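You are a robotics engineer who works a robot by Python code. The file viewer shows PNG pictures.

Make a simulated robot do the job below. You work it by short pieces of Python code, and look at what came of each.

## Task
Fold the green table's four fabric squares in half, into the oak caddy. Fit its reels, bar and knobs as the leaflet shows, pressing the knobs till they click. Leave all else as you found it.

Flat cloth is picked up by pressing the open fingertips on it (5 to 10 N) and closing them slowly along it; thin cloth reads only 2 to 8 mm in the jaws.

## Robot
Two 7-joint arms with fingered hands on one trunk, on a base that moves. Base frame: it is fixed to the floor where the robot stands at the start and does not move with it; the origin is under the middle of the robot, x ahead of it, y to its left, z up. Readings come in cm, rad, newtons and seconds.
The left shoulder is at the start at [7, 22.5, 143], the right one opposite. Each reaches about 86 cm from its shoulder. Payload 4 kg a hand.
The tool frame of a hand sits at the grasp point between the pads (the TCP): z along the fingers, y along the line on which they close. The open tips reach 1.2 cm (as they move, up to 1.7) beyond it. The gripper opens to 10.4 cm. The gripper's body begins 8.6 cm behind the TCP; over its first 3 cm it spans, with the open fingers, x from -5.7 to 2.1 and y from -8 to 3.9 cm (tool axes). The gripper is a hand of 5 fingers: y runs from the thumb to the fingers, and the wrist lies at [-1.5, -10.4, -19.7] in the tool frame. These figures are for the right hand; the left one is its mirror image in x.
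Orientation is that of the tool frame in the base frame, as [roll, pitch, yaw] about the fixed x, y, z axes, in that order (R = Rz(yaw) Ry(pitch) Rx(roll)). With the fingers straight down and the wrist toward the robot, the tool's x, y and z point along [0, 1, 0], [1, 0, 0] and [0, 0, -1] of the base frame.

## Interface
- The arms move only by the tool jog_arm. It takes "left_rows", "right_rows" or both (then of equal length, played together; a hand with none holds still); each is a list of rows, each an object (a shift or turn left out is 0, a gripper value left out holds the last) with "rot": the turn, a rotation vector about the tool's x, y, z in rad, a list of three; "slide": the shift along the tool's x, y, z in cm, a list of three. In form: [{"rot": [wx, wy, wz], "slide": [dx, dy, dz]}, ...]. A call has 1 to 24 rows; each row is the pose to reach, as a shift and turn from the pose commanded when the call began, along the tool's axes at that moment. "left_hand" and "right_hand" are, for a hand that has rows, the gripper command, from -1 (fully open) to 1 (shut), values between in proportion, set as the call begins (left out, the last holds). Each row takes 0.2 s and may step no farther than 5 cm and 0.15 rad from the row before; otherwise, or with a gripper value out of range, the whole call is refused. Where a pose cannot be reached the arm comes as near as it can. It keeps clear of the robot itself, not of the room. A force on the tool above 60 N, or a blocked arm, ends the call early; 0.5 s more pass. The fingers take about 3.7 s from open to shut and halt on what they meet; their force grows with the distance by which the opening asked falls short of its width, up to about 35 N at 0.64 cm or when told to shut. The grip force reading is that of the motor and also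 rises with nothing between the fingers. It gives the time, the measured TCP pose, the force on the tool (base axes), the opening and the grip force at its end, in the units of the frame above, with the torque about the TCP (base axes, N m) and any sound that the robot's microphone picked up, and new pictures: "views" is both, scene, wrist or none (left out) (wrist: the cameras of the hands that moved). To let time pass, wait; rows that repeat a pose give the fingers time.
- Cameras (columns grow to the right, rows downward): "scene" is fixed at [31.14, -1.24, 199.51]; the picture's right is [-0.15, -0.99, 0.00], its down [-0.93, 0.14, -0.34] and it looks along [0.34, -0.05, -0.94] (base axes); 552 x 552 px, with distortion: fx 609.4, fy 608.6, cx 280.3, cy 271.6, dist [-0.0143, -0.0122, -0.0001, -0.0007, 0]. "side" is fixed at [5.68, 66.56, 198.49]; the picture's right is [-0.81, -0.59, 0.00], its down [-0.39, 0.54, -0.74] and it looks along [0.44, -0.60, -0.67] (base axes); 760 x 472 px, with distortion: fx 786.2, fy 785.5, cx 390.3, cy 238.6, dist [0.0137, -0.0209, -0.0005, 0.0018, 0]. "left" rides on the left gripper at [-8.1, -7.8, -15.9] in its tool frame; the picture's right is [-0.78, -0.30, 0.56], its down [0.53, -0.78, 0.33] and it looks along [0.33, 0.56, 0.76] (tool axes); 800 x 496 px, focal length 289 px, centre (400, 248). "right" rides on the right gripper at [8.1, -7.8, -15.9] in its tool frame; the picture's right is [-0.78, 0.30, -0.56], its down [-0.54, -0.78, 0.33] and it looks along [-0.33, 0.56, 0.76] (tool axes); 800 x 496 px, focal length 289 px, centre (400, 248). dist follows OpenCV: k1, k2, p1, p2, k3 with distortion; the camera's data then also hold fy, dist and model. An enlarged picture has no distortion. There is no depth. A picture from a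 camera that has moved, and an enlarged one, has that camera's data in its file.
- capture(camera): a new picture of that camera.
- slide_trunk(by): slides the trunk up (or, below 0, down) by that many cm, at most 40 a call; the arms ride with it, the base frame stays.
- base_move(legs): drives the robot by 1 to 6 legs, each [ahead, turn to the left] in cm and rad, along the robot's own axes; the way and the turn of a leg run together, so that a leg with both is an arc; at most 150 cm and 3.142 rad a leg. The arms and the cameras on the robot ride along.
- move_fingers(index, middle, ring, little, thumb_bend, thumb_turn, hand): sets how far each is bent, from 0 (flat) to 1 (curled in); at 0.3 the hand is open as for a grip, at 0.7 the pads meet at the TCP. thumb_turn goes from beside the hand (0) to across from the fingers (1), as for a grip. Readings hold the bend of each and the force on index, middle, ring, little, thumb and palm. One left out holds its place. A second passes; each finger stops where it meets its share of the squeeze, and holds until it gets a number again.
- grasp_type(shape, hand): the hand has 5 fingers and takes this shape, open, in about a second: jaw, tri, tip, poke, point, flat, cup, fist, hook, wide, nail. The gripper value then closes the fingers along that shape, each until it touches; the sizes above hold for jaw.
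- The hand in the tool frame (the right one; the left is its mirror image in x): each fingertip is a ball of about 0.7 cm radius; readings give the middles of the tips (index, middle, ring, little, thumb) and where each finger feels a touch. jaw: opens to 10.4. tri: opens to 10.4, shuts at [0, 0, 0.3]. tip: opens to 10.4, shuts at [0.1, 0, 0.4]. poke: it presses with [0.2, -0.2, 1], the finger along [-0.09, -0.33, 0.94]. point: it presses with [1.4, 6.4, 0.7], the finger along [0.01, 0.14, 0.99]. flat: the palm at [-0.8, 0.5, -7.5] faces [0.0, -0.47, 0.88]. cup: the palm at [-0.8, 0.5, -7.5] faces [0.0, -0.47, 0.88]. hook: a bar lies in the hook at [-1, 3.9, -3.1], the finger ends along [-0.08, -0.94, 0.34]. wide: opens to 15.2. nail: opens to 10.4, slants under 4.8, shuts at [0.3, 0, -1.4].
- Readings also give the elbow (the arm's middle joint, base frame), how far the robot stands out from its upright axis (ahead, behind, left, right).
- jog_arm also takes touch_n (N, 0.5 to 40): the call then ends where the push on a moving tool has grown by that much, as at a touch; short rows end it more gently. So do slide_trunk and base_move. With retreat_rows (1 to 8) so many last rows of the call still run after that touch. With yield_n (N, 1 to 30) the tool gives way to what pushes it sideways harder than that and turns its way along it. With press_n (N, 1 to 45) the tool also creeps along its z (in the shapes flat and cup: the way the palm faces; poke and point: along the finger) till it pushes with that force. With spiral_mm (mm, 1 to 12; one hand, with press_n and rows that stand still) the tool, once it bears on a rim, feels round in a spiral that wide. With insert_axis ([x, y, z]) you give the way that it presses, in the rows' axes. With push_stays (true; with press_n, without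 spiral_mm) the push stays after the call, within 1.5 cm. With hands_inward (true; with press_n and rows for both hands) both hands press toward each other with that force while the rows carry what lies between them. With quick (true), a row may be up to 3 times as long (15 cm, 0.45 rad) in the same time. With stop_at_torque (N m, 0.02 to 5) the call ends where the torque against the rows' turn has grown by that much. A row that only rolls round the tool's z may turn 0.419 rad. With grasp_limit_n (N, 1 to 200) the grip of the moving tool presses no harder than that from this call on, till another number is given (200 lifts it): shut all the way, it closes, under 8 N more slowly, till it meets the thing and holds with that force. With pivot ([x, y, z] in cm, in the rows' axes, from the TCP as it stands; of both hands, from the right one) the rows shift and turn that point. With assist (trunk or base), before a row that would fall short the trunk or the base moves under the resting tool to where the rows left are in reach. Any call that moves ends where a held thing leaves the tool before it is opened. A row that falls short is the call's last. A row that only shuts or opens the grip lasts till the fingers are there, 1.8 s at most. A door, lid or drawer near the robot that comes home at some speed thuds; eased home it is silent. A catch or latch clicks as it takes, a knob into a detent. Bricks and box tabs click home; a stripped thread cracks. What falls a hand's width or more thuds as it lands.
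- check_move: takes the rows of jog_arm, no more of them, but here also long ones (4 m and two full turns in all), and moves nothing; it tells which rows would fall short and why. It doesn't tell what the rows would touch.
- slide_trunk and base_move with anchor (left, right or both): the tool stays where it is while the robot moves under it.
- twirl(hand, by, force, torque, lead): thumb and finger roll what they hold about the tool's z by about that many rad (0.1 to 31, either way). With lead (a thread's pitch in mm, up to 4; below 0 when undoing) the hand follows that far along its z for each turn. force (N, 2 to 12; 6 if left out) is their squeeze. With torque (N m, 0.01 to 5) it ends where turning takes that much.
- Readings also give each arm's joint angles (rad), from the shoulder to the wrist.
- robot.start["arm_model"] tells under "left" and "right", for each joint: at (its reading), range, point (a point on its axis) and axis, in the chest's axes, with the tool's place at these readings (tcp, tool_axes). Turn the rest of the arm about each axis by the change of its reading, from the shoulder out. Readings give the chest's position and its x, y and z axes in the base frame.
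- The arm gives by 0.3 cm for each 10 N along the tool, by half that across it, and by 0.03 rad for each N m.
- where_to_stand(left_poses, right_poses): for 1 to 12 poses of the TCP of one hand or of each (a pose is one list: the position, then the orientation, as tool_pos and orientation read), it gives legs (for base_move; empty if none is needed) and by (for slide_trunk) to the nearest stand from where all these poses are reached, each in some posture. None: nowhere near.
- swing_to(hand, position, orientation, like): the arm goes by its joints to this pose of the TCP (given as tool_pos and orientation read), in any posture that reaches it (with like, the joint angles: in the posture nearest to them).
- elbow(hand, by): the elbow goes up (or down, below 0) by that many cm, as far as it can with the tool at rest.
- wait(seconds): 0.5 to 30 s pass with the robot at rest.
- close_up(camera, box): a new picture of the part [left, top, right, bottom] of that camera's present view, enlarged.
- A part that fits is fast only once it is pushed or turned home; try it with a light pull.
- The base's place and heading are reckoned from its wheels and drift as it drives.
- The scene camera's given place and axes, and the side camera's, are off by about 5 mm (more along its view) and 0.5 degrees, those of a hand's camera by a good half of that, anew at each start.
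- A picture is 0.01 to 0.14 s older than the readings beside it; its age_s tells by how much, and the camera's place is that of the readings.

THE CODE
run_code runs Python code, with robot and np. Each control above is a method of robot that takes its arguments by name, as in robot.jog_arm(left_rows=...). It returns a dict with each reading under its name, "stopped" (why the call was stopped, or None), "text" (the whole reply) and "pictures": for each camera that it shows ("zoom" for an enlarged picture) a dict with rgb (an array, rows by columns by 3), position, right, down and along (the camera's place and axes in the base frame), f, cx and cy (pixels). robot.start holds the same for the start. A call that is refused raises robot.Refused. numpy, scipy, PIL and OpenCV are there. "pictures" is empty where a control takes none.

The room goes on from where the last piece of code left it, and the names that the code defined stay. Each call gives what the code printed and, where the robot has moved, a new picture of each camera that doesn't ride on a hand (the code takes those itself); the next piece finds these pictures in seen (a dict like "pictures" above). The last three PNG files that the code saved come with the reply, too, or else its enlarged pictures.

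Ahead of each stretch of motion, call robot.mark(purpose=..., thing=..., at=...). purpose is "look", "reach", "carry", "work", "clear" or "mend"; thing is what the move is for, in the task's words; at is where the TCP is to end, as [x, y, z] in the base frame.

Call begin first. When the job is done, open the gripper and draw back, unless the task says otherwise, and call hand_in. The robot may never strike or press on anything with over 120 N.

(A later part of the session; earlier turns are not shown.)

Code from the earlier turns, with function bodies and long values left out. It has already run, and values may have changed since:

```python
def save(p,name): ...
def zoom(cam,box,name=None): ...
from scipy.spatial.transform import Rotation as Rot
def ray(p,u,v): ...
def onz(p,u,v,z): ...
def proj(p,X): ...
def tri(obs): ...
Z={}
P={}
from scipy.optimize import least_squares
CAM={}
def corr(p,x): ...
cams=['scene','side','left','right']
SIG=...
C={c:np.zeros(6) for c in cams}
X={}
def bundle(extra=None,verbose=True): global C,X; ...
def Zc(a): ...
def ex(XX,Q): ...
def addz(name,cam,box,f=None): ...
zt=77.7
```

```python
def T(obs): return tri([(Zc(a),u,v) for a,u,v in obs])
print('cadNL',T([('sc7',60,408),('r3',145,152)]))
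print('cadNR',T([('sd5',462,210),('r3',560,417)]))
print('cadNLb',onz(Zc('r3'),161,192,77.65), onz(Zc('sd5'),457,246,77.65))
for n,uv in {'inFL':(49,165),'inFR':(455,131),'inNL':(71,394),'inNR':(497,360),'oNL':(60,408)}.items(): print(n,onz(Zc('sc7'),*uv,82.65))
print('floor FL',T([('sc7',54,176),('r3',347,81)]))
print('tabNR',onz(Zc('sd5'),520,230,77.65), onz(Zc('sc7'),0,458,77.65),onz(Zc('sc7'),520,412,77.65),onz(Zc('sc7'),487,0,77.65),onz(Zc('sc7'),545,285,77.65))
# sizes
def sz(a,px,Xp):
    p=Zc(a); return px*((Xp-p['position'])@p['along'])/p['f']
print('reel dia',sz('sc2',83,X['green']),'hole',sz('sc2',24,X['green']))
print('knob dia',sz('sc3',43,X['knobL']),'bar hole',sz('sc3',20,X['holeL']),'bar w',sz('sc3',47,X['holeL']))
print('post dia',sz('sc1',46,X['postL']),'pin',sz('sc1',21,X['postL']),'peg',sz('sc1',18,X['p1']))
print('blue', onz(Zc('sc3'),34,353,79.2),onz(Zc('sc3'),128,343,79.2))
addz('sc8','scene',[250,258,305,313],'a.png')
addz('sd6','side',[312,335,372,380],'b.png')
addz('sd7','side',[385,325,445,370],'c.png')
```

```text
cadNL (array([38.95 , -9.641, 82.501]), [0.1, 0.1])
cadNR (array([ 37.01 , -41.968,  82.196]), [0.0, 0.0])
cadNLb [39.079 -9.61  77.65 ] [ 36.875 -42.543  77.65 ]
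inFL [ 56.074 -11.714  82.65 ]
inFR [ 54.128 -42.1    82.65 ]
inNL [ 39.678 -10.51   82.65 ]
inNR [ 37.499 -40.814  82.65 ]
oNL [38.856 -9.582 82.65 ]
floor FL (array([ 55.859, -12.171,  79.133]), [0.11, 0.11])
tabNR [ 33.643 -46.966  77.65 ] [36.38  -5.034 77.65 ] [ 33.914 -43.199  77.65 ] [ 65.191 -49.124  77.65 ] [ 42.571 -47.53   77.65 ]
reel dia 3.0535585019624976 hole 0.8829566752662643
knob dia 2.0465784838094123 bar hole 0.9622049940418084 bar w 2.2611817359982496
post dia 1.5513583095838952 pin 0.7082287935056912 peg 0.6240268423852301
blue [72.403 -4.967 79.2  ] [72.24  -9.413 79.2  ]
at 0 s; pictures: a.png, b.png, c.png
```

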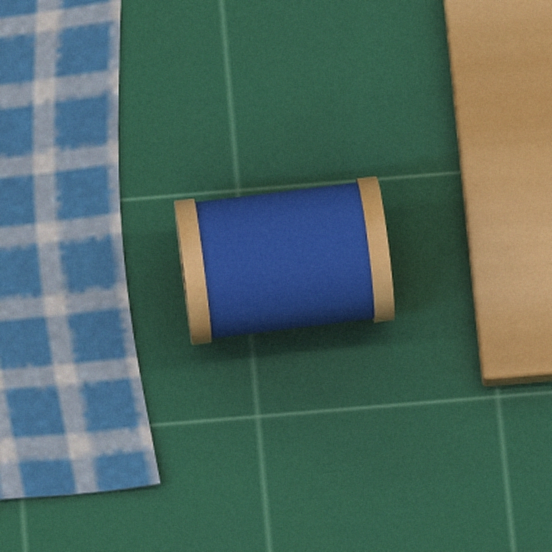

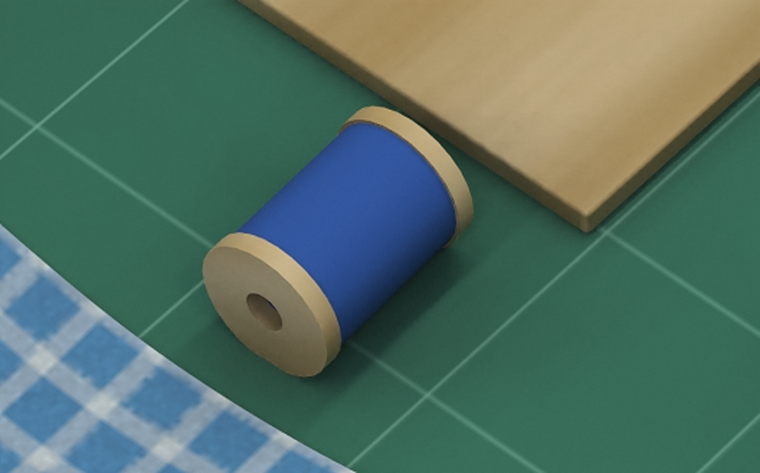

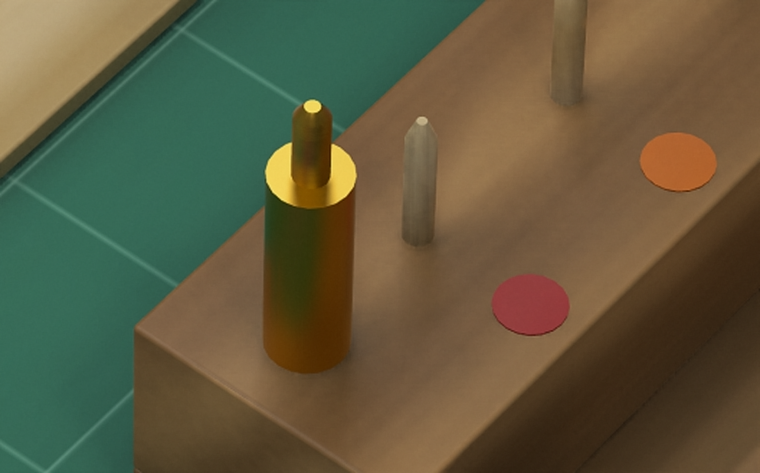

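```python
AM=robot.start['arm_model']
def fk_chest(hand,q):
    m=AM[hand]; R=np.eye(3); t=np.zeros(3); pts=[]; axs=[]
    for i in range(7):
        p=np.array(m['point'][i]); a=np.array(m['axis'][i]); a=a/np.linalg.norm(a)
        pts.append(R@p+t); axs.append(R@a)
        Ri=Rot.from_rotvec(a*(q[i]-m['at'][i])).as_matrix()
        t=t+R@(p-Ri@p); R=R@Ri
    return R@np.array(m['tcp'])+t, R@np.array(m['tool_axes']).T, np.array(pts), np.array(axs)
for h in ['left','right']:
    p,R,pts,axs=fk_chest(h,AM[h]['at'])
    print(h,[round(float(np.linalg.norm(pts[i+1]-pts[i])),1) for i in range(6)], (pts[5]-p)@R,(pts[6]-p)@R)
    p,R,pts,axs=fk_chest(h,np.zeros(7)); print(p,pts,axs,R)
TH=np.arctan2(X['postL'][0]-X['postR'][0],X['postL'][1]-X['postR'][1]); print('theta',np.degrees(TH))
U=np.array([np.cos(TH),-np.sin(TH),0]);V=np.array([np.sin(TH),np.cos(TH),0]);W=np.array([0,0,1.])
def uvz(p): p=np.asarray(p,float); return np.array([p@U,p@V,p[2]])
def xyz(u,v,z): return U*u+V*v+W*z
for k in X: print(k,uvz(X[k]).round(2))
addz('r4','right',[100,250,450,496],'a.png')
addz('sc9','scene',[380,380,552,552],'b.png')
addz('l3','left',[400,100,800,496],'c.png')
```

```text
left [7.0, 9.9, 23.2, 10.1, 21.1, 5.5] [  1.502 -10.44  -19.725] [  1.499  -7.127 -15.33 ]
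[  3.479  21.015 -86.022] [[  6.99   15.52    0.01 ]
 [  6.988  22.52    0.   ]
 [  6.987  22.52   -9.892]
 [  8.998  22.522 -32.993]
 [  7.006  22.517 -42.91 ]
 [  7.006  22.515 -63.985]
 [  7.01   22.515 -69.489]] [[ 0. -1.  0.]
 [ 1. -0.  0.]
 [-0.  0.  1.]
 [-0. -1.  0.]
 [-0.  0.  1.]
 [-0. -1.  0.]
 [-0.  0.  1.]] [[ 0.     0.799 -0.602]
 [ 1.    -0.    -0.   ]
 [-0.    -0.602 -0.799]]
right [7.0, 9.9, 23.2, 10.1, 21.1, 5.5] [ -1.498 -10.448 -19.729] [ -1.504  -7.134 -15.332]
[  3.477 -20.994 -86.036] [[  6.99  -15.48    0.01 ]
 [  6.99  -22.48    0.01 ]
 [  6.988 -22.485  -9.893]
 [  8.993 -22.483 -32.99 ]
 [  6.991 -22.485 -42.909]
 [  7.002 -22.487 -63.991]
 [  7.003 -22.495 -69.497]] [[ 0. -1.  0.]
 [-1.  0. -0.]
 [ 0. -0. -1.]
 [-0. -1.  0.]
 [ 0. -0. -1.]
 [-0. -1.  0.]
 [ 0. -0. -1.]] [[ 0.     0.799 -0.602]
 [ 1.    -0.    -0.   ]
 [-0.    -0.602 -0.799]]
theta 3.8307375085402886
dred [ 57.93 -12.1   82.66]
dor [ 57.95 -16.51  82.67]
dye [ 57.95 -20.93  82.67]
dgr [ 57.95 -25.36  82.65]
dbl [ 57.96 -29.79  82.66]
dpu [ 57.96 -34.21  82.66]
p1 [ 60.57 -12.1   85.72]
p2 [ 60.59 -16.53  85.73]
p3 [ 60.59 -20.94  85.73]
p4 [ 60.57 -25.36  85.73]
p5 [ 60.57 -29.78  85.73]
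p6 [ 60.58 -34.21  85.73]
postL [60.53 -8.88 88.98]
postR [ 60.53 -37.42  88.97]
purple [ 72.59 -20.47  82.43]
yellow [ 72.61 -26.08  82.46]
green [ 67.31 -40.69  81.79]
red [ 97.39 -30.78  81.73]
orange [ 93.62 -40.52  81.8 ]
holeL [83.09 -8.97 80.19]
holeR [ 83.23 -37.52  80.19]
bdNL [69.96 -6.3  78.2 ]
bdNR [ 70.19 -40.3   78.18]
knobL [ 77.88 -17.65  80.  ]
knobR [ 76.81 -29.3   79.9 ]
bdFL [84.96 -6.21 78.25]
blueNR [68.45  0.65 77.85]
blueNL [68.8  25.45 77.75]
blueFR [93.58  0.06 77.75]
blueFL [93.87 24.95 77.79]
yelFR [93.45 29.23 77.77]
purFR [64.56 -0.09 77.7 ]
purNR [39.26  0.48 77.76]
towNR [ 74.71 -42.13 117.94]
towNL [ 74.86 -15.98 117.99]
shelfRt [ 72.82 -44.57 117.83]
shelfRb [ 72.76 -44.62 115.97]
tabFR [102.8  -44.79  77.15]
cadFL [63.06 -7.12 82.69]
cadFR [ 63.1  -39.23  82.58]
at 0 s; pictures: a.png, b.png, c.png
```

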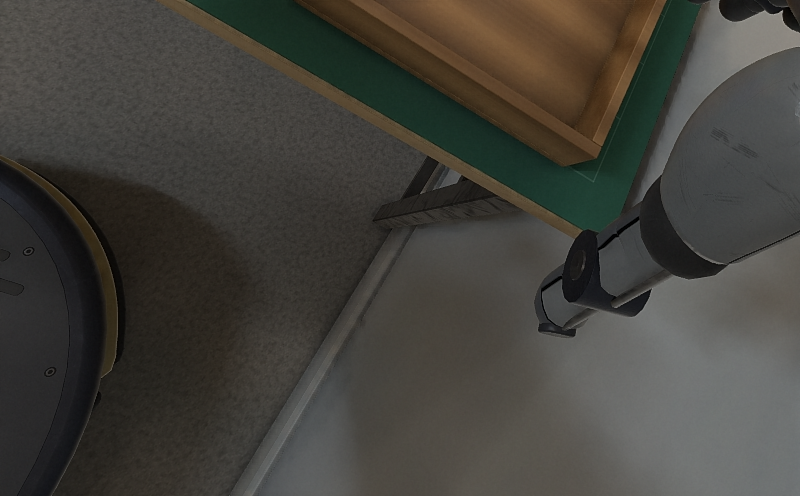

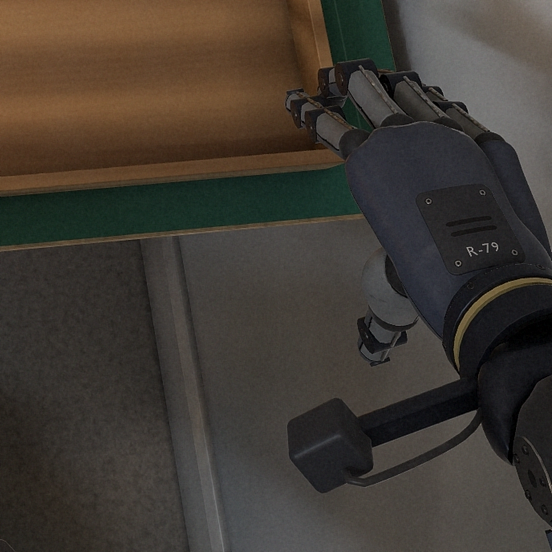

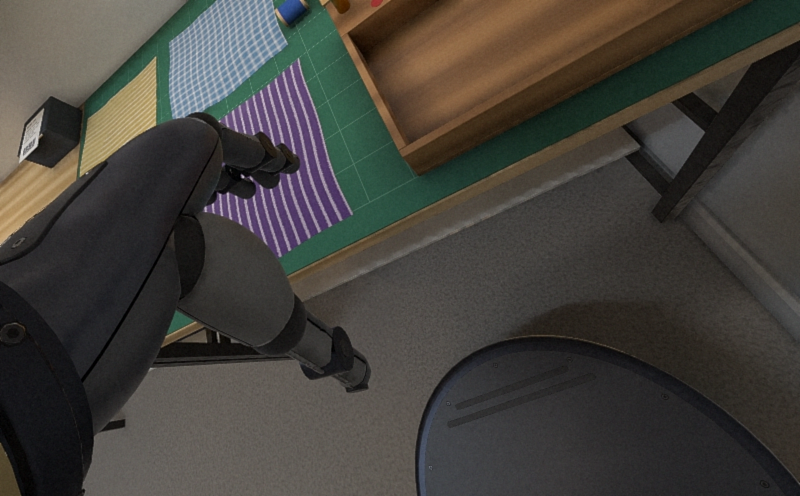

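```python
print('floor line r4',[uvz(onz(Zc('r4'),u,v,0)).round(1) for u,v in [(228,495),(390,232)]])
print('floor line sc9',[uvz(onz(Zc('sc9'),u,v,0)).round(1) for u,v in [(141,245),(190,550)]])
print('floor line l3',[uvz(onz(Zc('l3'),u,v,0)).round(1) for u,v in [(683,215),(799,342)]])
print('legR',uvz(onz(Zc('l3'),658,220,0)),uvz(onz(Zc('r4'),374,221,0)))
print('legL',uvz(onz(Zc('l3'),155,365,0)),uvz(onz(Zc('l3'),125,422,0)))
for z in (15,25,30,35): print(z,[onz(Zc('l3'),u,v,z).round(1).tolist() for u,v in [(415,490),(450,370),(540,336),(700,380),(790,470)]])
# lamp, assumed under shelf
for z in (113.5,114,115,116): print(z,[uvz(onz(Zc('l2'),u,v,z)).round(1).tolist() for u,v in [(138,0),(22,220),(108,0),(3,222)]])
addz('sd8','side',[520,100,760,472],'a.png')
addz('l4','left',[0,0,200,200],'b.png')
```

```text
floor line r4 [array([  2.9, -45.1,   0. ]), array([ 39.6, -45.1,   0. ])]
floor line sc9 [array([ 39. , -45.2,   0. ]), array([ 11.5, -45.3,   0. ])]
floor line l3 [array([ 39.8, -45.4,   0. ]), array([ 12.9, -45. ,   0. ])]
legR [ 40.671 -41.173   0.   ] [ 39.974 -41.735   0.   ]
legL [ 57.809 133.708   0.   ] [ 40.791 154.194   0.   ]
15 [[7.0, 29.6, 15.0], [25.1, 11.0, 15.0], [24.9, -9.2, 15.0], [10.7, -26.9, 15.0], [-2.2, -28.4, 15.0]]
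25 [[8.6, 25.3, 25.0], [24.9, 8.6, 25.0], [24.7, -9.5, 25.0], [11.9, -25.3, 25.0], [0.3, -26.6, 25.0]]
30 [[9.4, 23.1, 30.0], [24.7, 7.4, 30.0], [24.5, -9.6, 30.0], [12.5, -24.5, 30.0], [1.6, -25.8, 30.0]]
35 [[10.2, 20.9, 35.0], [24.6, 6.2, 35.0], [24.4, -9.8, 35.0], [13.1, -23.7, 35.0], [2.9, -24.9, 35.0]]
113.5 [[60.5, 10.2, 113.5], [58.1, 27.9, 113.5], [51.8, 6.3, 113.5], [51.8, 21.7, 113.5]]
114 [[66.8, 13.7, 114.0], [64.0, 34.4, 114.0], [56.7, 9.1, 114.0], [56.6, 27.1, 114.0]]
115 [[79.5, 20.7, 115.0], [75.8, 47.3, 115.0], [66.4, 14.8, 115.0], [66.3, 38.0, 115.0]]
116 [[92.2, 27.6, 116.0], [87.7, 60.3, 116.0], [76.2, 20.4, 116.0], [76.1, 48.9, 116.0]]
at 0 s; pictures: a.png, b.png
```

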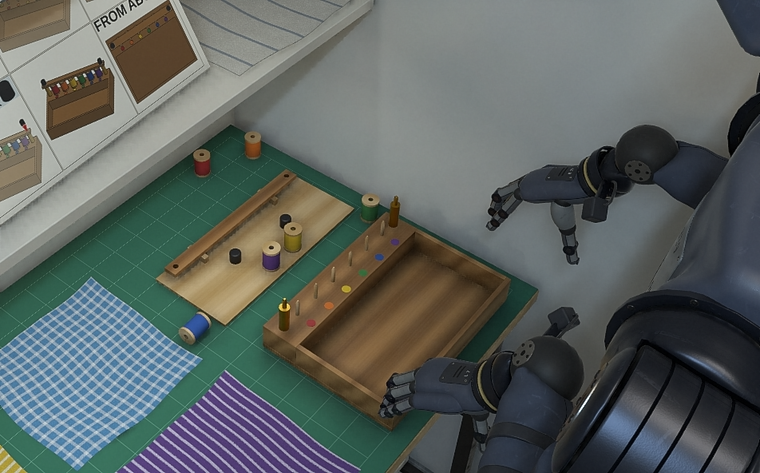

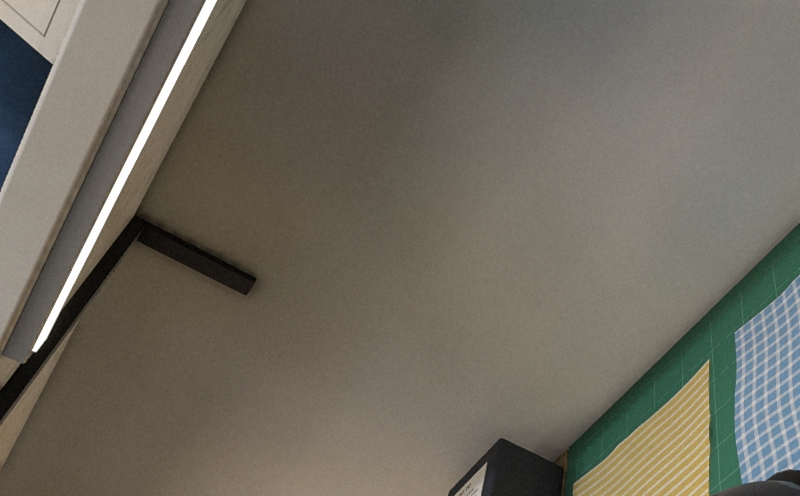

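```python
def Rz(a): return Rot.from_rotvec([0,0,a]).as_matrix()
R0=np.array([[0,1,0],[1,0,0],[0,0,-1.]]).T
def ori(yaw=0,pitch=0,roll=0):
    """deg; yaw about up from table axis; pitch>0: fingers lean forward (wrist lower); roll>0: top of hand leans to the right"""
    return Rz(np.radians(yaw)-TH)@Rot.from_rotvec([np.radians(roll),0,0]).as_matrix()@Rot.from_rotvec([0,-np.radians(pitch),0]).as_matrix()@R0
def ik(hand,p,R,q0,qref=None,it=60,wn=0.1):
    q=np.array(q0,float); rg=np.array(AM[hand]['range'])
    for _ in range(it):
        pc,Rc,pts,axs=fk_chest(hand,q)
        e=np.concatenate([(p-pc)/30,Rot.from_matrix(R@Rc.T).as_rotvec()])
        J=np.concatenate([np.cross(axs,pc-pts)/30,axs],1).T
        Ji=J.T@np.linalg.inv(J@J.T+1e-3*np.eye(6))
        dq=Ji@e
        if qref is not None: dq+=wn*(np.eye(7)-Ji@J)@(qref-q)*(_<it-8)
        m=np.abs(dq).max()
        if m>0.3: dq*=0.3/m
        q=np.clip(q+dq,rg[:,0]+.03,rg[:,1]-.03)
        if qref is None and np.linalg.norm(e)<1e-4: break
    pc,Rc,pts,axs=fk_chest(hand,q)
    return q,float(np.linalg.norm(p-pc)+30*np.linalg.norm(Rot.from_matrix(R@Rc.T).as_rotvec())),pts
QN=np.array([0.3,0.35,-0.2,1.5,0,-0.8,0])
def solve(hand,base,p,R,q0=QN,qref=QN):
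    bx,by,hd,cz=base; B=Rz(np.radians(hd)); o=np.array([bx,by,cz])
    q,e,pts=ik(hand,B.T@(p-o),B.T@R,q0,qref)
    return q,e,pts@B.T+o
def wdist(hand,base,p,R):
    bx,by,hd,cz=base; B=Rz(np.radians(hd)); s=1 if hand=='left' else -1
    w=p+R@np.array([1.5*s,-10.44,-19.73]); sh=B@np.array([7,22.5*s,0])+[bx,by,cz]
    return np.linalg.norm(w-sh), np.linalg.norm(w[:2]-[bx,by])
CL={'pur':(51.9,12.7),'or':(52.1,41.6),'blue':(81.2,12.8),'yel':(81.1,41.6)}
for k,c in {'pur':[(66.4,20.3),(64.4,-4.5),(39.3,-2.1),(41.3,22.7)],'or':[(68.1,49.4),(66.3,24.5),(41,26.8)],'yel':[(72.2,49.9),(70.1,25.1)]}.items(): print(k,[uvz([*a,0])[:2].round(1).tolist() for a in c])
for base in [(0,0,0,125),(10,10,0,120),(14,14,0,118),(15,20,0,118),(15,20,-25,118),(15,20,20,118),(15,25,0,118),(15,25,-30,118),(17,25,10,115)]:
    out=[]
    for k,(u,v,z) in {**{k:(*c,78) for k,c in CL.items()},'cadHi':(55,-23.2,96),'cadLo':(45,-23.2,81)}.items():
        a=wdist('left',base,xyz(u,v+9.5,z),ori(-15)); b=wdist('right',base,xyz(u,v-9.5,z),ori(15))
        out.append(f"{k} {a[0]:.0f}/{b[0]:.0f} ({min(a[1],b[1]):.0f})")
    print(base,' | '.join(out))
```

```text
pur [[64.9, 24.7], [64.6, -0.2], [39.4, 0.5], [39.7, 25.4]]
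or [[64.6, 53.8], [64.5, 28.9], [39.1, 29.5]]
yel [[68.7, 54.6], [68.3, 29.7]]
(0, 0, 0, 125) pur 46/48 (42) | or 56/66 (51) | blue 72/72 (72) | yel 78/85 (77) | cadHi 52/41 (46) | cadLo 50/39 (37)
(10, 10, 0, 120) pur 36/35 (35) | or 42/51 (37) | blue 61/59 (63) | yel 65/70 (64) | cadHi 53/38 (41) | cadLo 51/36 (33)
(14, 14, 0, 118) pur 33/30 (31) | or 36/46 (32) | blue 58/54 (60) | yel 59/64 (60) | cadHi 54/38 (40) | cadLo 53/37 (33)
(15, 20, 0, 118) pur 35/29 (29) | or 33/41 (30) | blue 59/53 (58) | yel 57/61 (58) | cadHi 60/43 (44) | cadLo 58/42 (37)
(15, 20, -25, 118) pur 28/36 (29) | or 29/48 (30) | blue 49/63 (58) | yel 50/70 (58) | cadHi 52/48 (44) | cadLo 52/45 (37)
(15, 20, 20, 118) pur 41/24 (29) | or 39/35 (30) | blue 66/47 (58) | yel 65/53 (58) | cadHi 64/43 (44) | cadLo 62/44 (37)
(15, 25, 0, 118) pur 38/29 (29) | or 32/38 (29) | blue 61/54 (58) | yel 57/59 (58) | cadHi 64/47 (48) | cadLo 63/46 (42)
(15, 25, -30, 118) pur 29/39 (29) | or 27/46 (29) | blue 50/65 (58) | yel 48/70 (58) | cadHi 55/53 (48) | cadLo 56/50 (42)
(17, 25, 10, 115) pur 39/24 (27) | or 31/32 (27) | blue 62/48 (56) | yel 58/52 (56) | cadHi 66/46 (47) | cadLo 64/46 (41)
at 0 s; pictures: none, as the robot has not moved
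```

```python
S=dict(robot.start)
def pose(hand,s=None):
    s=s or S
    return np.array(s[hand+'_tool_pos'],float), Rot.from_euler('xyz',s[hand+'_orientation']).as_matrix()
def torows(p0,Rr,poses):
    return [{'slide':(Rr.T@(p-p0)).tolist(),'rot':Rot.from_matrix(Rr.T@R).as_rotvec().tolist()} for p,R in poses]
def rel(base,p,R):
    bx,by,hd,cz=base; B=Rz(np.radians(hd))
    c=np.array(S['chest position']); Bc=np.array(S['chest axes']).T
    return Bc@B.T@(p-[bx,by,cz])+c, Bc@B.T@R
def pair(u,v,z,half=9.5,yaw=15,pitch=0,roll=0):
    return (xyz(u,v+half,z),ori(-yaw,pitch,-roll)),(xyz(u,v-half,z),ori(yaw,pitch,roll))
def chk(base,pairs):
    L=[rel(base,*a) for a,b in pairs]; Rr=[rel(base,*b) for a,b in pairs]
    return robot.check_move(left_rows=torows(*pose('left'),L),right_rows=torows(*pose('right'),Rr))
print(S['left_orientation'],S['left_tool_pos'])
r=chk((12,12,-20,122),[pair(52,12.7,90),pair(52,12.7,78)]); print(r)
for half,yaw in [(9.5,0),(9.5,8),(9.5,15),(9,15),(8.5,15),(8.5,20),(8,25)]:
    print(half,yaw,chk((0,12,0,130),[pair(52,12.7,90,14,yaw),pair(52,12.7,90,half,yaw)])['text'])
p=robot.start['pictures']['side']
for uv in [(690,230),(700,180),(720,140),(660,300)]:
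    o,d=ray(p,*uv); t=-(o[:2]@d[:2])/(d[:2]@d[:2]); print(uv,(o+t*d).round(1))
```

```text
[3.14, 0.0, 1.571] [30.34, -4.09, 94.77]
{'stopped': None, 'text': 'left hand would fall short: row 1 (row 1: joint 4 at its end (1 is at the shoulder); short by 3.8 cm and 0.0 rad; another posture of the arm reaches the last pose; with assist the robot looks for a place from which the rows are in reach)\nleft fingertips at the last pose, as now bent (base frame): [[42.4, 19.9, 98.8], [42.5, 21.6, 98.7], [42.5, 23.3, 99.1], [42.2, 24.8, 101.0], [30.7, 20.3, 98.9]]\nright fingertips at the last pose, as now bent (base frame): [[46.5, 5.7, 98.7], [47.5, 4.3, 98.6], [48.4, 2.8, 99.0], [49.0, 1.4, 100.9], [36.8, -0.9, 98.8]]', 'left hand would fall short': 'row 1 (row 1: joint 4 at its end (1 is at the shoulder); short by 3.8 cm and 0.0 rad; another posture of the arm reaches the last pose; with assist the robot looks for a place from which the rows are in reach)', 'left fingertips at the last pose, as now bent (base frame)': [[42.4, 19.9, 98.8], [42.5, 21.6, 98.7], [42.5, 23.3, 99.1], [42.2, 24.8, 101.0], [30.7, 20.3, 98.9]], 'right fingertips at the last pose, as now bent (base frame)': [[46.5, 5.7, 98.7], [47.5, 4.3, 98.6], [48.4, 2.8, 99.0], [49.0, 1.4, 100.9], [36.8, -0.9, 98.8]], 'pictures': {}}
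9.5 0 every row is in reach
left fingertips at the last pose, as now bent (base frame): [[59.1, 5.7, 102.7], [59.3, 7.4, 102.6], [59.5, 9.1, 103.0], [59.3, 10.6, 104.9], [47.5, 7.1, 102.8]]
right fingertips at the last pose, as now bent (base frame): [[57.9, -12.1, 102.7], [57.9, -13.8, 102.6], [57.8, -15.5, 103.0], [57.5, -17.0, 104.9], [46.2, -11.9, 102.8]]
9.5 8 every row is in reach
left fingertips at the last pose, as now bent (base frame): [[58.9, 4.9, 102.7], [59.4, 6.5, 102.6], [59.8, 8.2, 103.0], [59.8, 9.7, 104.9], [47.6, 7.9, 102.8]]
right fingertips at the last pose, as now bent (base frame): [[57.8, -11.3, 102.7], [58.1, -12.9, 102.6], [58.2, -14.6, 103.0], [58.1, -16.2, 104.9], [46.2, -12.7, 102.8]]
9.5 15 every row is in reach
left fingertips at the last pose, as now bent (base frame): [[58.7, 4.2, 102.7], [59.3, 5.8, 102.6], [60.0, 7.4, 103.0], [60.2, 8.9, 104.9], [47.8, 8.6, 102.8]]
right fingertips at the last pose, as now bent (base frame): [[57.7, -10.6, 102.7], [58.1, -12.2, 102.6], [58.4, -13.9, 103.0], [58.5, -15.4, 104.9], [46.3, -13.4, 102.8]]
9 15 every row is in reach
left fingertips at the last pose, as now bent (base frame): [[58.6, 3.7, 102.7], [59.3, 5.3, 102.6], [59.9, 6.9, 103.0], [60.1, 8.4, 104.9], [47.7, 8.1, 102.8]]
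right fingertips at the last pose, as now bent (base frame): [[57.7, -10.1, 102.7], [58.1, -11.7, 102.6], [58.5, -13.4, 103.0], [58.6, -14.9, 104.9], [46.3, -12.9, 102.8]]
8.5 15 every row is in reach
left fingertips at the last pose, as now bent (base frame): [[58.6, 3.2, 102.7], [59.2, 4.8, 102.6], [59.9, 6.4, 103.0], [60.1, 7.9, 104.9], [47.7, 7.6, 102.8]]
right fingertips at the last pose, as now bent (base frame): [[57.7, -9.6, 102.7], [58.2, -11.2, 102.6], [58.5, -12.9, 103.0], [58.6, -14.4, 104.9], [46.4, -12.4, 102.8]]
8.5 20 every row is in reach
left fingertips at the last pose, as now bent (base frame): [[58.4, 2.8, 102.7], [59.1, 4.3, 102.6], [59.9, 5.8, 103.0], [60.2, 7.3, 104.9], [47.9, 8.0, 102.8]]
right fingertips at the last pose, as now bent (base frame): [[57.6, -9.1, 102.7], [58.1, -10.7, 102.6], [58.6, -12.3, 103.0], [58.8, -13.8, 104.9], [46.5, -12.9, 102.8]]
8 25 every row is in reach
left fingertips at the last pose, as now bent (base frame): [[58.1, 1.8, 102.7], [59.0, 3.3, 102.6], [59.9, 4.7, 103.0], [60.3, 6.2, 104.9], [48.1, 8.0, 102.8]]
right fingertips at the last pose, as now bent (base frame): [[57.4, -8.1, 102.7], [58.1, -9.7, 102.6], [58.7, -11.3, 103.0], [59.1, -12.7, 104.9], [46.7, -12.9, 102.8]]
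(690, 230) [ 16.1   2.6 147.7]
(700, 180) [ 16.6   2.9 153.8]
(720, 140) [ 16.1   2.6 158.3]
(660, 300) [ 16.6   2.9 137.7]
at 0 s; pictures: scene, side
```

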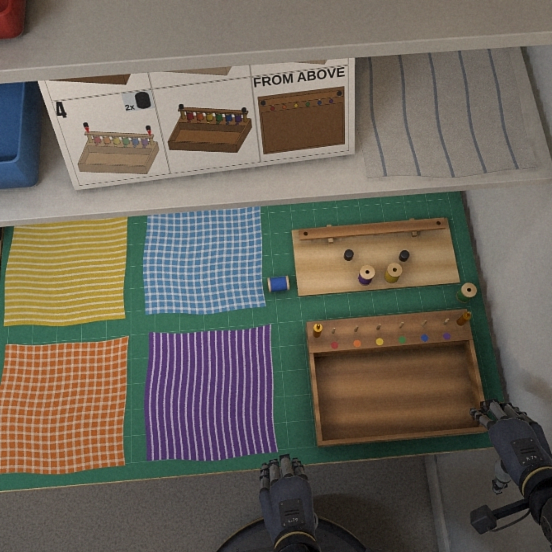

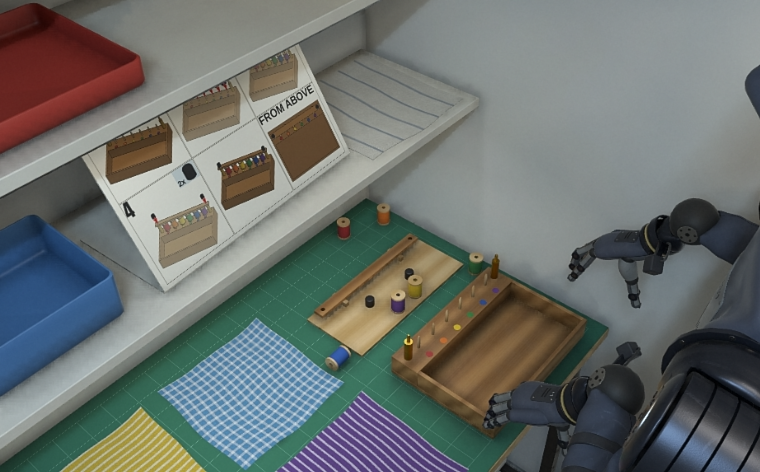

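```python
pR,RR=pose('right')
c,e=T([('sc9',330,444),('sd5',637,65)]); print((c-pR)@RR,e, sz('sc9',85,c),sz('sc9',95,c),sz('sd5',53,c))
cb=(c-pR)@RR
for half,yaw,pitch in [(9.5,10,0),(9.5,15,0),(9,15,0),(9,20,0),(8.5,20,0),(9,15,25)]:
    (pl,Rl),(pr,Rr)=pair(50,0,80,half,yaw,pitch)
    print(half,yaw,pitch,np.linalg.norm(pl+Rl@(cb*[-1,1,1])-pr-Rr@cb))
addz('sd9','side',[555,190,715,320],'a.png')
addz('sd10','side',[475,335,655,472],'b.png')
addz('sc10','scene',[235,445,342,552],'c.png')
```

```text
[  8.541  -8.553 -17.018] [0.02, 0.02] 3.355014203824566 3.7497217572156916 3.050243630870683
9.5 10 0 5.147324570411935
9.5 15 0 6.926867376593494
9 15 0 5.926867376593495
9 20 0 7.798294011995967
8.5 20 0 6.798294011995966
9 15 25 9.234954105358838
at 0 s; pictures: a.png, b.png, c.png
```

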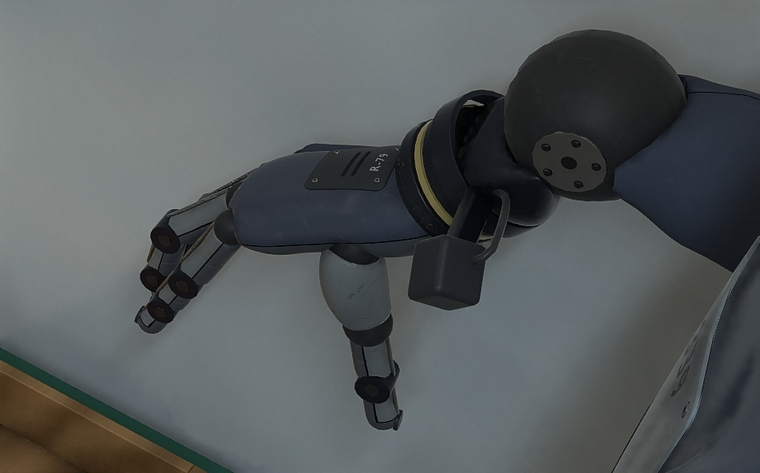

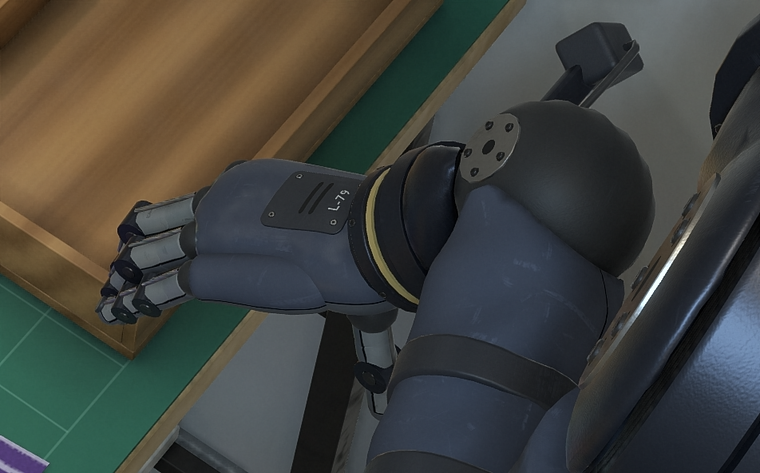

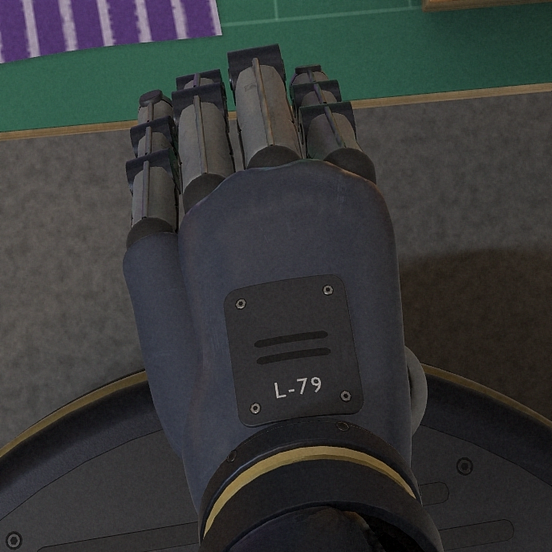

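```python
LOG=[]
def upd(r,show=True):
    global S
    for k,v in r.items():
        if k not in('pictures','text'): S[k]=v
    LOG.append({k:v for k,v in r.items() if k!='pictures'})
    if show: brief(r)
    return r
def brief(r):
    print('t',r.get('time_s'),'stopped:',r.get('stopped'),'| base',r.get('robot x, y, heading'),'chest z',r['chest position'][2], {k:v for k,v in r.items() if any(w in k for w in('sound','short','heard','click'))})
    for h in('left','right'):
        print('  ',h,uvz(r[h+'_tool_pos']).round(2),'F',r[h+'_wrist_force'],'w',r[h+'_gripper_width'],'g',r[h+'_grasp_force'],'elb',uvz(r[h+'_elbow']).round(0))
def smooth_rows(ways,v=4.0,w=0.12,blend=6.0,ease=(True,True),nmin=2,start=None):
    """ways: {hand:[(p,R),...]} equal lengths -> {hand: rows}, corners rounded, eased"""
    hs=list(ways); st={h:(start[h] if start else pose(h)) for h in hs}
    n=len(ways[hs[0]])
    Wp=np.zeros((n+1,6*len(hs)))
    for j,h in enumerate(hs):
        p0,Q0=st[h]
        for i,(p,R) in enumerate(ways[h]):
            Wp[i+1,6*j:6*j+3]=Q0.T@(p-p0); Wp[i+1,6*j+3:6*j+6]=Rot.from_matrix(Q0.T@R).as_rotvec()
    def dist(d): return max(np.linalg.norm(d[6*j:6*j+3]) for j in range(len(hs)))
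    def cost(d): return max(max(np.linalg.norm(d[6*j:6*j+3])/v,np.linalg.norm(d[6*j+3:6*j+6])/w) for j in range(len(hs)))
    bl=blend if np.ndim(blend) else [blend]*n
    pts=[Wp[0]]
    for i in range(1,n):
        a,b,c=Wp[i-1],Wp[i],Wp[i+1]
        fa=min(0.5,bl[i-1]/max(dist(b-a),1e-6)); fc=min(0.5,bl[i-1]/max(dist(c-b),1e-6))
        A=b+(a-b)*fa; Cc=b+(c-b)*fc
        for t in np.linspace(0,1,12): pts.append((1-t)**2*A+2*t*(1-t)*b+t*t*Cc)
    pts.append(Wp[-1]); pts=np.array(pts)
    s=np.concatenate([[0],np.cumsum([cost(d)+1e-9 for d in np.diff(pts,axis=0)])])
    def prof(N):
        sp=np.ones(N)
        for k,f in enumerate([0.35,0.7]):
            if ease[0] and k<N: sp[k]=min(sp[k],f)
            if ease[1] and k<N: sp[N-1-k]=min(sp[N-1-k],f)
        return sp
    N=nmin
    while prof(N).sum()<s[-1]: N+=1
    sp=prof(N); tt=np.cumsum(sp)/sp.sum()*s[-1]
    Y=np.array([np.interp(tt,s,pts[:,k]) for k in range(pts.shape[1])]).T
    return {h:[{'slide':y[6*j:6*j+3].tolist(),'rot':y[6*j+3:6*j+6].tolist()} for y in Y] for j,h in enumerate(hs)}
def go(ways,v=4.0,w=0.12,blend=6.0,grip=None,check=True,dry=False,show=True,ease=(True,True),nmin=2,hold=0,start=None,**kw):
    rows=smooth_rows(ways,v,w,blend,ease,nmin,start)
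    for h in rows: rows[h]+= [rows[h][-1]]*hold
    N=len(next(iter(rows.values())))
    if N>24: raise Exception(f'{N} rows')
    a={h+'_rows':rows[h] for h in rows}
    if check or dry:
        t=robot.check_move(**a)['text']
        if dry: print(N,'rows:',t.split('\n')[0] if 'every row' in t else t); return rows
        if 'every row is in reach' not in t: raise Exception(t)
    if grip is not None:
        for h in rows: a[h+'_hand']=grip[h] if isinstance(grip,dict) else grip
    return upd(robot.jog_arm(**a,**kw),show)
def gcmd(wid): return float(np.clip(1-2*wid/10.4,-1,1))
def two(pairs): return {'left':[a for a,b in pairs],'right':[b for a,b in pairs]}
HALF,YAW=9.2,12
def pr(u,v,z,pitch=0,half=None,yaw=None): return pair(u,v,z,half or HALF,YAW if yaw is None else yaw,pitch)
a,b=pr(52.1,12.7,100)
st=(9,9,-18,143)
robot.mark(purpose='reach',thing='purple fabric square',at=xyz(52.1,12.7,78).tolist())
ways={'left':[rel(st,*a)],'right':[rel(st,*b)]}
print(ways)
go(ways,grip=gcmd(5.0))
print(S['left_joint angles'],S['right_joint angles'],S['stands out'])
```

```text
{'left': [(array([ 39.381,  22.631, 100.028]), array([[-0.038,  0.999, -0.   ],
       [ 0.999,  0.038,  0.   ],
       [ 0.   , -0.   , -1.   ]]))], 'right': [(array([ 43.886,   4.791, 100.026]), array([[-0.441,  0.897, -0.   ],
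       [ 0.897,  0.441,  0.   ],
       [ 0.   , -0.   , -1.   ]]))]}
t 3.1 stopped: None | base [-0.2, 0.13, 0.0] chest z 143.04 {}
   left [ 37.83  25.26 100.06] F [-1.9, -0.5, -1.2] w 4.88 g 0.1 elb [  9.  50. 125.]
   right [43.49  7.74 99.98] F [-1.4, -1.2, 0.1] w 4.91 g 0.0 elb [ 19. -24. 112.]
[0.216, 1.007, -0.937, 2.224, 0.122, -1.189, 1.232] [0.281, 0.131, -0.883, 1.824, 0.014, -1.318, 0.485] [51.0, 27.0, 57.0, 32.0]
at 3 s; pictures: scene, side
```

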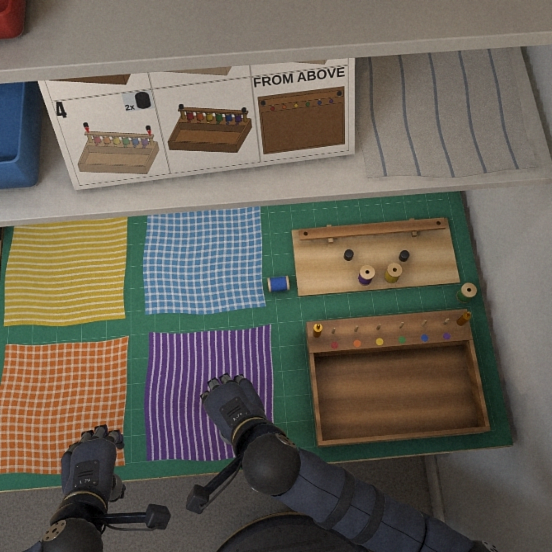

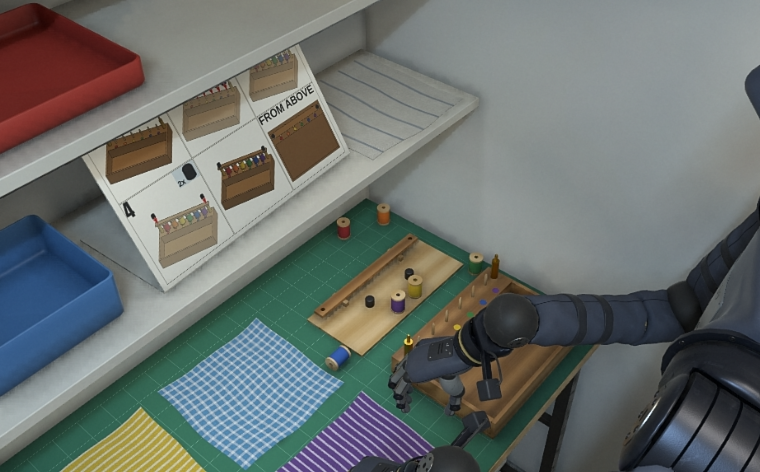

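```python
def cap(name,cam,f=None):
    p=robot.capture(camera=cam)['pictures'][cam]; Z[name]=p; CAM[name]=cam
    if f: save(p,f)
    return p
cap('r5','right','a.png'); cap('l5','left','b.png')
for n in ('r5','l5'):
    print(n,{k:proj(Zc(n),X[k]).round(0).tolist() for k in X if k in('blueNR','blueNL','blueFR','blueFL','yelFR','purFR','purNR','dred','postL','holeL','holeR')})
```

```text
r5 {'dred': [466.0, 388.0], 'postL': [498.0, 355.0], 'holeL': [510.0, 287.0], 'holeR': [581.0, 403.0], 'blueNR': [439.0, 285.0], 'blueNL': [367.0, 167.0], 'blueFR': [499.0, 235.0], 'blueFL': [444.0, 145.0], 'yelFR': [434.0, 129.0], 'purFR': [428.0, 300.0], 'purNR': [297.0, 411.0]}
l5 {'dred': [768.0, -1.0], 'postL': [726.0, -55.0], 'holeL': [592.0, -34.0], 'holeR': [857.0, -238.0], 'blueNR': [578.0, 71.0], 'blueNL': [433.0, 164.0], 'blueFR': [512.0, 1.0], 'blueFL': [405.0, 86.0], 'yelFR': [390.0, 100.0], 'purFR': [598.0, 83.0], 'purNR': [743.0, 231.0]}
at 3 s; pictures: a.png, b.png
```

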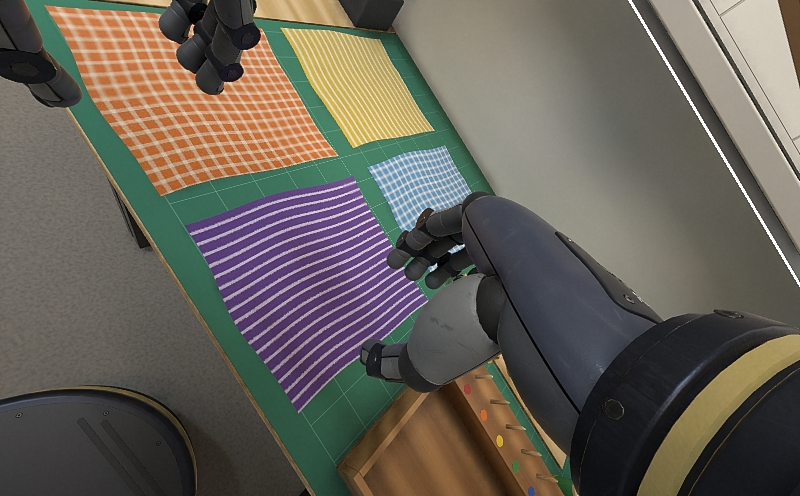

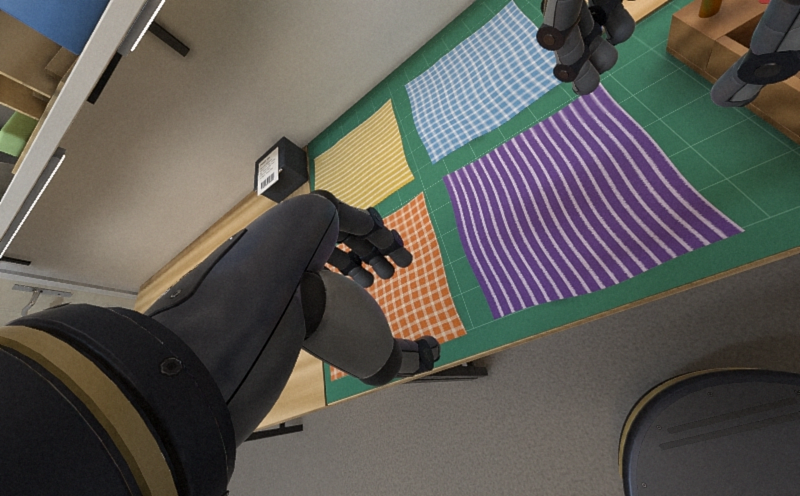

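```python
addz('r6','right',[260,10,500,200],'a.png')
addz('r7','right',[270,340,600,496],'b.png')
addz('l6','left',[370,0,770,340],'c.png')
```

```text
at 3 s; pictures: a.png, b.png, c.png
```

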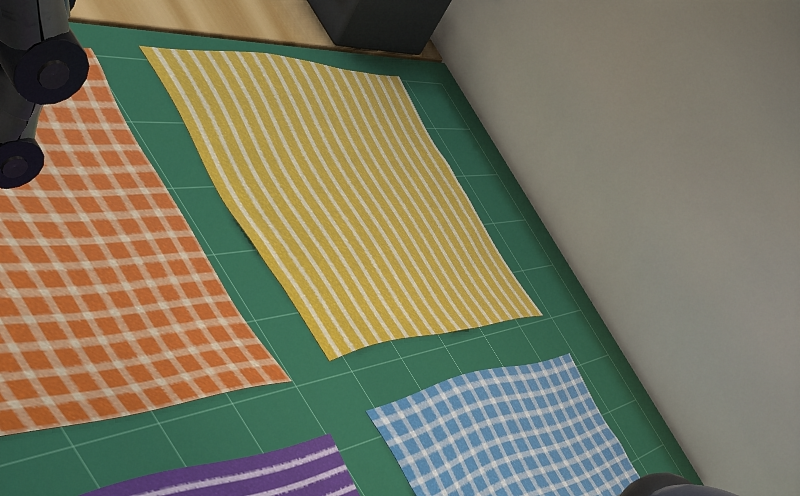

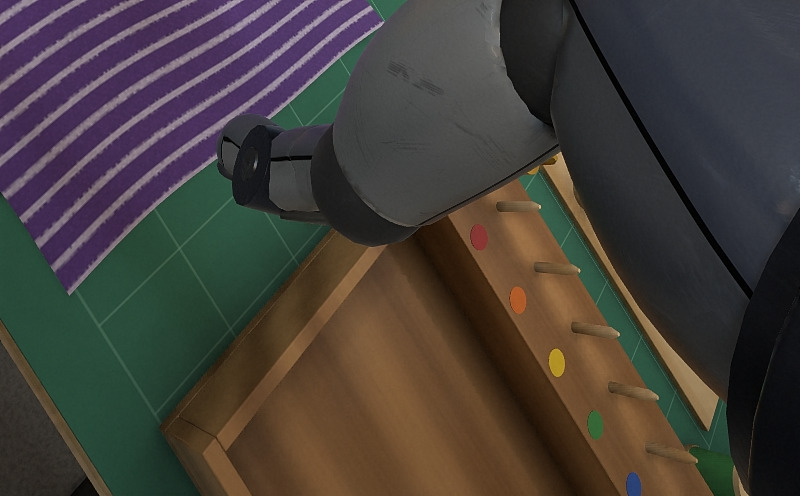

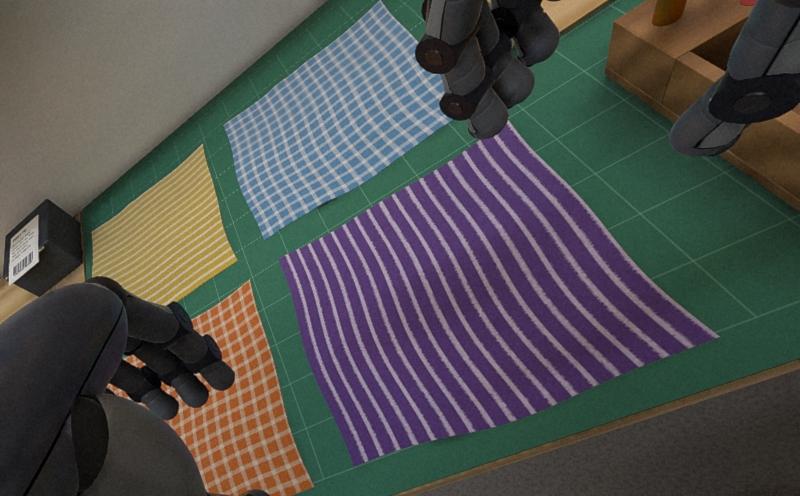

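```python
P['yelFR']+=[('r6',542,315),('l6',203,145)]
P['blueFL']+=[('r6',570,353),('l6',224,124)]
P['blueNL']+=[('r6',367,411),('l6',264,237)]
P['blueFR']+=[('l6',382,2)]
P['purNR']+=[('r7',69,294),('l6',719,337)]
P['purFL']=[('sc6',285,260),('r6',332,434),('l6',279,257)]
P['purNL']=[('sc6',280,504),('l6',354,465)]
P['orFR']=[('sc6',246,267),('r6',292,381),('l6',251,280)]
P['orNR']=[('sc6',239,514),('l6',313,487)]
P['yelNR']=[('sc6',239,234),('r6',331,360),('l6',237,261)]
P['yelNL']=[('sc6',8,248),('r6',139,46)]
P['orFL']=[('sc6',12,284),('r6',91,48)]
P['dred']+=[('r7',479,237)];P['dor']+=[('r7',518,300)];P['dye']+=[('r7',557,362.5)];P['dgr']+=[('r7',596,424.5)]
P['p1']+=[('r7',541,207.5)];P['p2']+=[('r7',580,270.5)];P['p3']+=[('r7',619,334.5)];P['p4']+=[('r7',658.5,397.5)];P['p5']+=[('r7',697,460.5)]
bundle(ex,False)
for c in cams: print(c,C[c][:3],np.degrees(C[c][3:]))
for k in X: print(k,uvz(X[k]).round(2),[round(float(np.linalg.norm(proj(Zc(a),X[k])-[u,w])),1) for a,u,w in P[k]])
print('yelFL',uvz(onz(Zc('r6'),400,76,77.7)),'orNL',uvz(onz(Zc('r5'),46,6,77.7)))
r=upd(robot.base_move(legs=[[0,0.78],[12.7,0],[0,-1.094]]))
r=upd(robot.slide_trunk(by=-11))
```

```text
scene [0.472 0.108 1.24 ] [ 0.233 -0.189 -0.227]
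side [-0.232 -0.263  0.739] [ 0.074 -0.023 -0.161]
left [-0.211  0.207  0.108] [-0.113  0.132 -0.271]
right [0.267 0.054 0.331] [0.081 0.2   0.273]
dred [ 57.85 -12.14  82.89] [0.5, 0.2, 0.3, 0.5, 0.4]
dor [ 57.86 -16.53  82.9 ] [0.3, 0.2, 0.3, 0.8, 0.4]
dye [ 57.86 -20.93  82.89] [0.2, 0.4, 0.3, 0.3, 0.1]
dgr [ 57.86 -25.34  82.88] [0.8, 0.2, 0.1, 0.4, 0.4]
dbl [ 57.86 -29.74  82.89] [0.2, 0.3, 0.1]
dpu [ 57.86 -34.14  82.89] [0.1, 0.0, 0.3]
p1 [ 60.46 -12.15  85.94] [0.9, 0.1, 0.5, 1.5, 1.3]
p2 [ 60.49 -16.55  85.95] [0.6, 0.1, 0.6, 0.5, 0.3]
p3 [ 60.48 -20.94  85.96] [0.3, 0.4, 0.2, 0.1, 0.6]
p4 [ 60.46 -25.33  85.95] [0.4, 0.6, 0.2, 0.3]
p5 [ 60.46 -29.73  85.95] [0.4, 0.5, 0.1, 0.3]
p6 [ 60.46 -34.14  85.95] [0.2, 0.3, 0.6]
postL [60.44 -8.94 89.17] [0.2, 0.3, 1.3, 0.7]
postR [ 60.42 -37.34  89.16] [0.2, 0.7, 0.5]
purple [ 72.42 -20.47  82.69] [0.1, 0.4, 0.4, 0.1]
yellow [ 72.44 -26.05  82.71] [0.0, 0.3, 0.2]
green [ 67.14 -40.58  82.04] [0.1, 0.0]
red [ 97.04 -30.71  82.04] [0.5, 0.7]
orange [ 93.28 -40.39  82.1 ] [0.3, 0.4]
holeL [82.87 -9.03 80.47] [0.3, 0.3, 0.8, 0.5]
holeR [ 82.98 -37.42  80.47] [0.2, 0.6, 0.2]
bdNL [69.82 -6.37 78.47] [0.9, 0.5, 0.9, 0.3]
bdNR [ 70.01 -40.18  78.47] [0.2, 0.4]
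knobL [ 77.68 -17.66  80.28] [0.8, 0.3, 0.2, 1.1]
knobR [ 76.6  -29.24  80.18] [0.6, 0.7, 0.9]
bdFL [84.72 -6.28 78.55] [0.5, 0.7]
blueNR [68.33  0.54 78.12] [1.0, 0.5, 0.4, 0.4]
blueNL [68.69 25.27 78.06] [0.7, 1.0, 0.9, 2.5]
blueFR [93.27 -0.08 77.99] [0.6, 0.4, 1.3]
blueFL [93.67 24.69 78.09] [0.3, 0.8, 0.3, 1.2]
yelFR [93.23 28.9  78.01] [0.4, 0.6, 0.5, 0.2]
purFR [64.46 -0.2  77.96] [0.7, 1.0, 1.2, 0.6]
purNR [39.31  0.4  78.  ] [0.2, 0.7, 0.6, 0.4, 0.3]
towNR [ 74.55 -42.1  117.95] [0.6, 0.9]
towNL [ 74.74 -16.07 117.99] [0.2, 0.3]
shelfRt [ 72.66 -44.49 117.85] [0.0, 0.0]
shelfRb [ 72.6  -44.54 116.  ] [1.0, 0.5]
tabFR [102.38 -44.62  77.51] [0.1, 0.1]
cadFL [62.96 -7.19 82.92] [0.3, 1.4, 1.4]
cadFR [ 62.97 -39.13  82.82] [0.6, 1.2]
purFL [64.73 24.45 78.26] [0.2, 0.4, 0.7]
purNL [39.71 25.16 78.36] [0.2, 0.1]
orFR [64.37 28.69 78.02] [0.1, 0.3, 0.6]
orNR [39.04 29.09 78.99] [0.4, 0.4]
yelNR [68.09 29.4  78.21] [0.4, 0.7, 1.0]
yelNL [68.55 54.34 77.99] [0.8, 0.5]
orFL [64.49 53.39 78.37] [0.1, 0.1]
yelFL [94.35  54.141 77.7  ] orNL [39.701 54.558 77.7  ]
t 9.3 stopped: None | base [9.3, 8.64, -0.337] chest z 143.04 {}
   left [ 52.69  20.53 100.05] F [-0.7, -0.2, -0.5] w 4.88 g 0.1 elb [ 34.  54. 125.]
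   right [ 52.27   2.17 100.05] F [-1.5, 0.6, 0.6] w 4.91 g 0.1 elb [ 19. -20. 112.]
t 11.2 stopped: None | base [9.3, 8.64, -0.337] chest z 132.03 {}
   left [52.68 20.56 89.15] F [-1.2, 1.3, 0.2] w 4.88 g 0.0 elb [ 34.  54. 114.]
   right [52.26  2.16 89.14] F [-1.3, 0.1, 0.0] w 4.91 g 0.1 elb [ 19. -20. 101.]
at 11 s; pictures: scene, side
```

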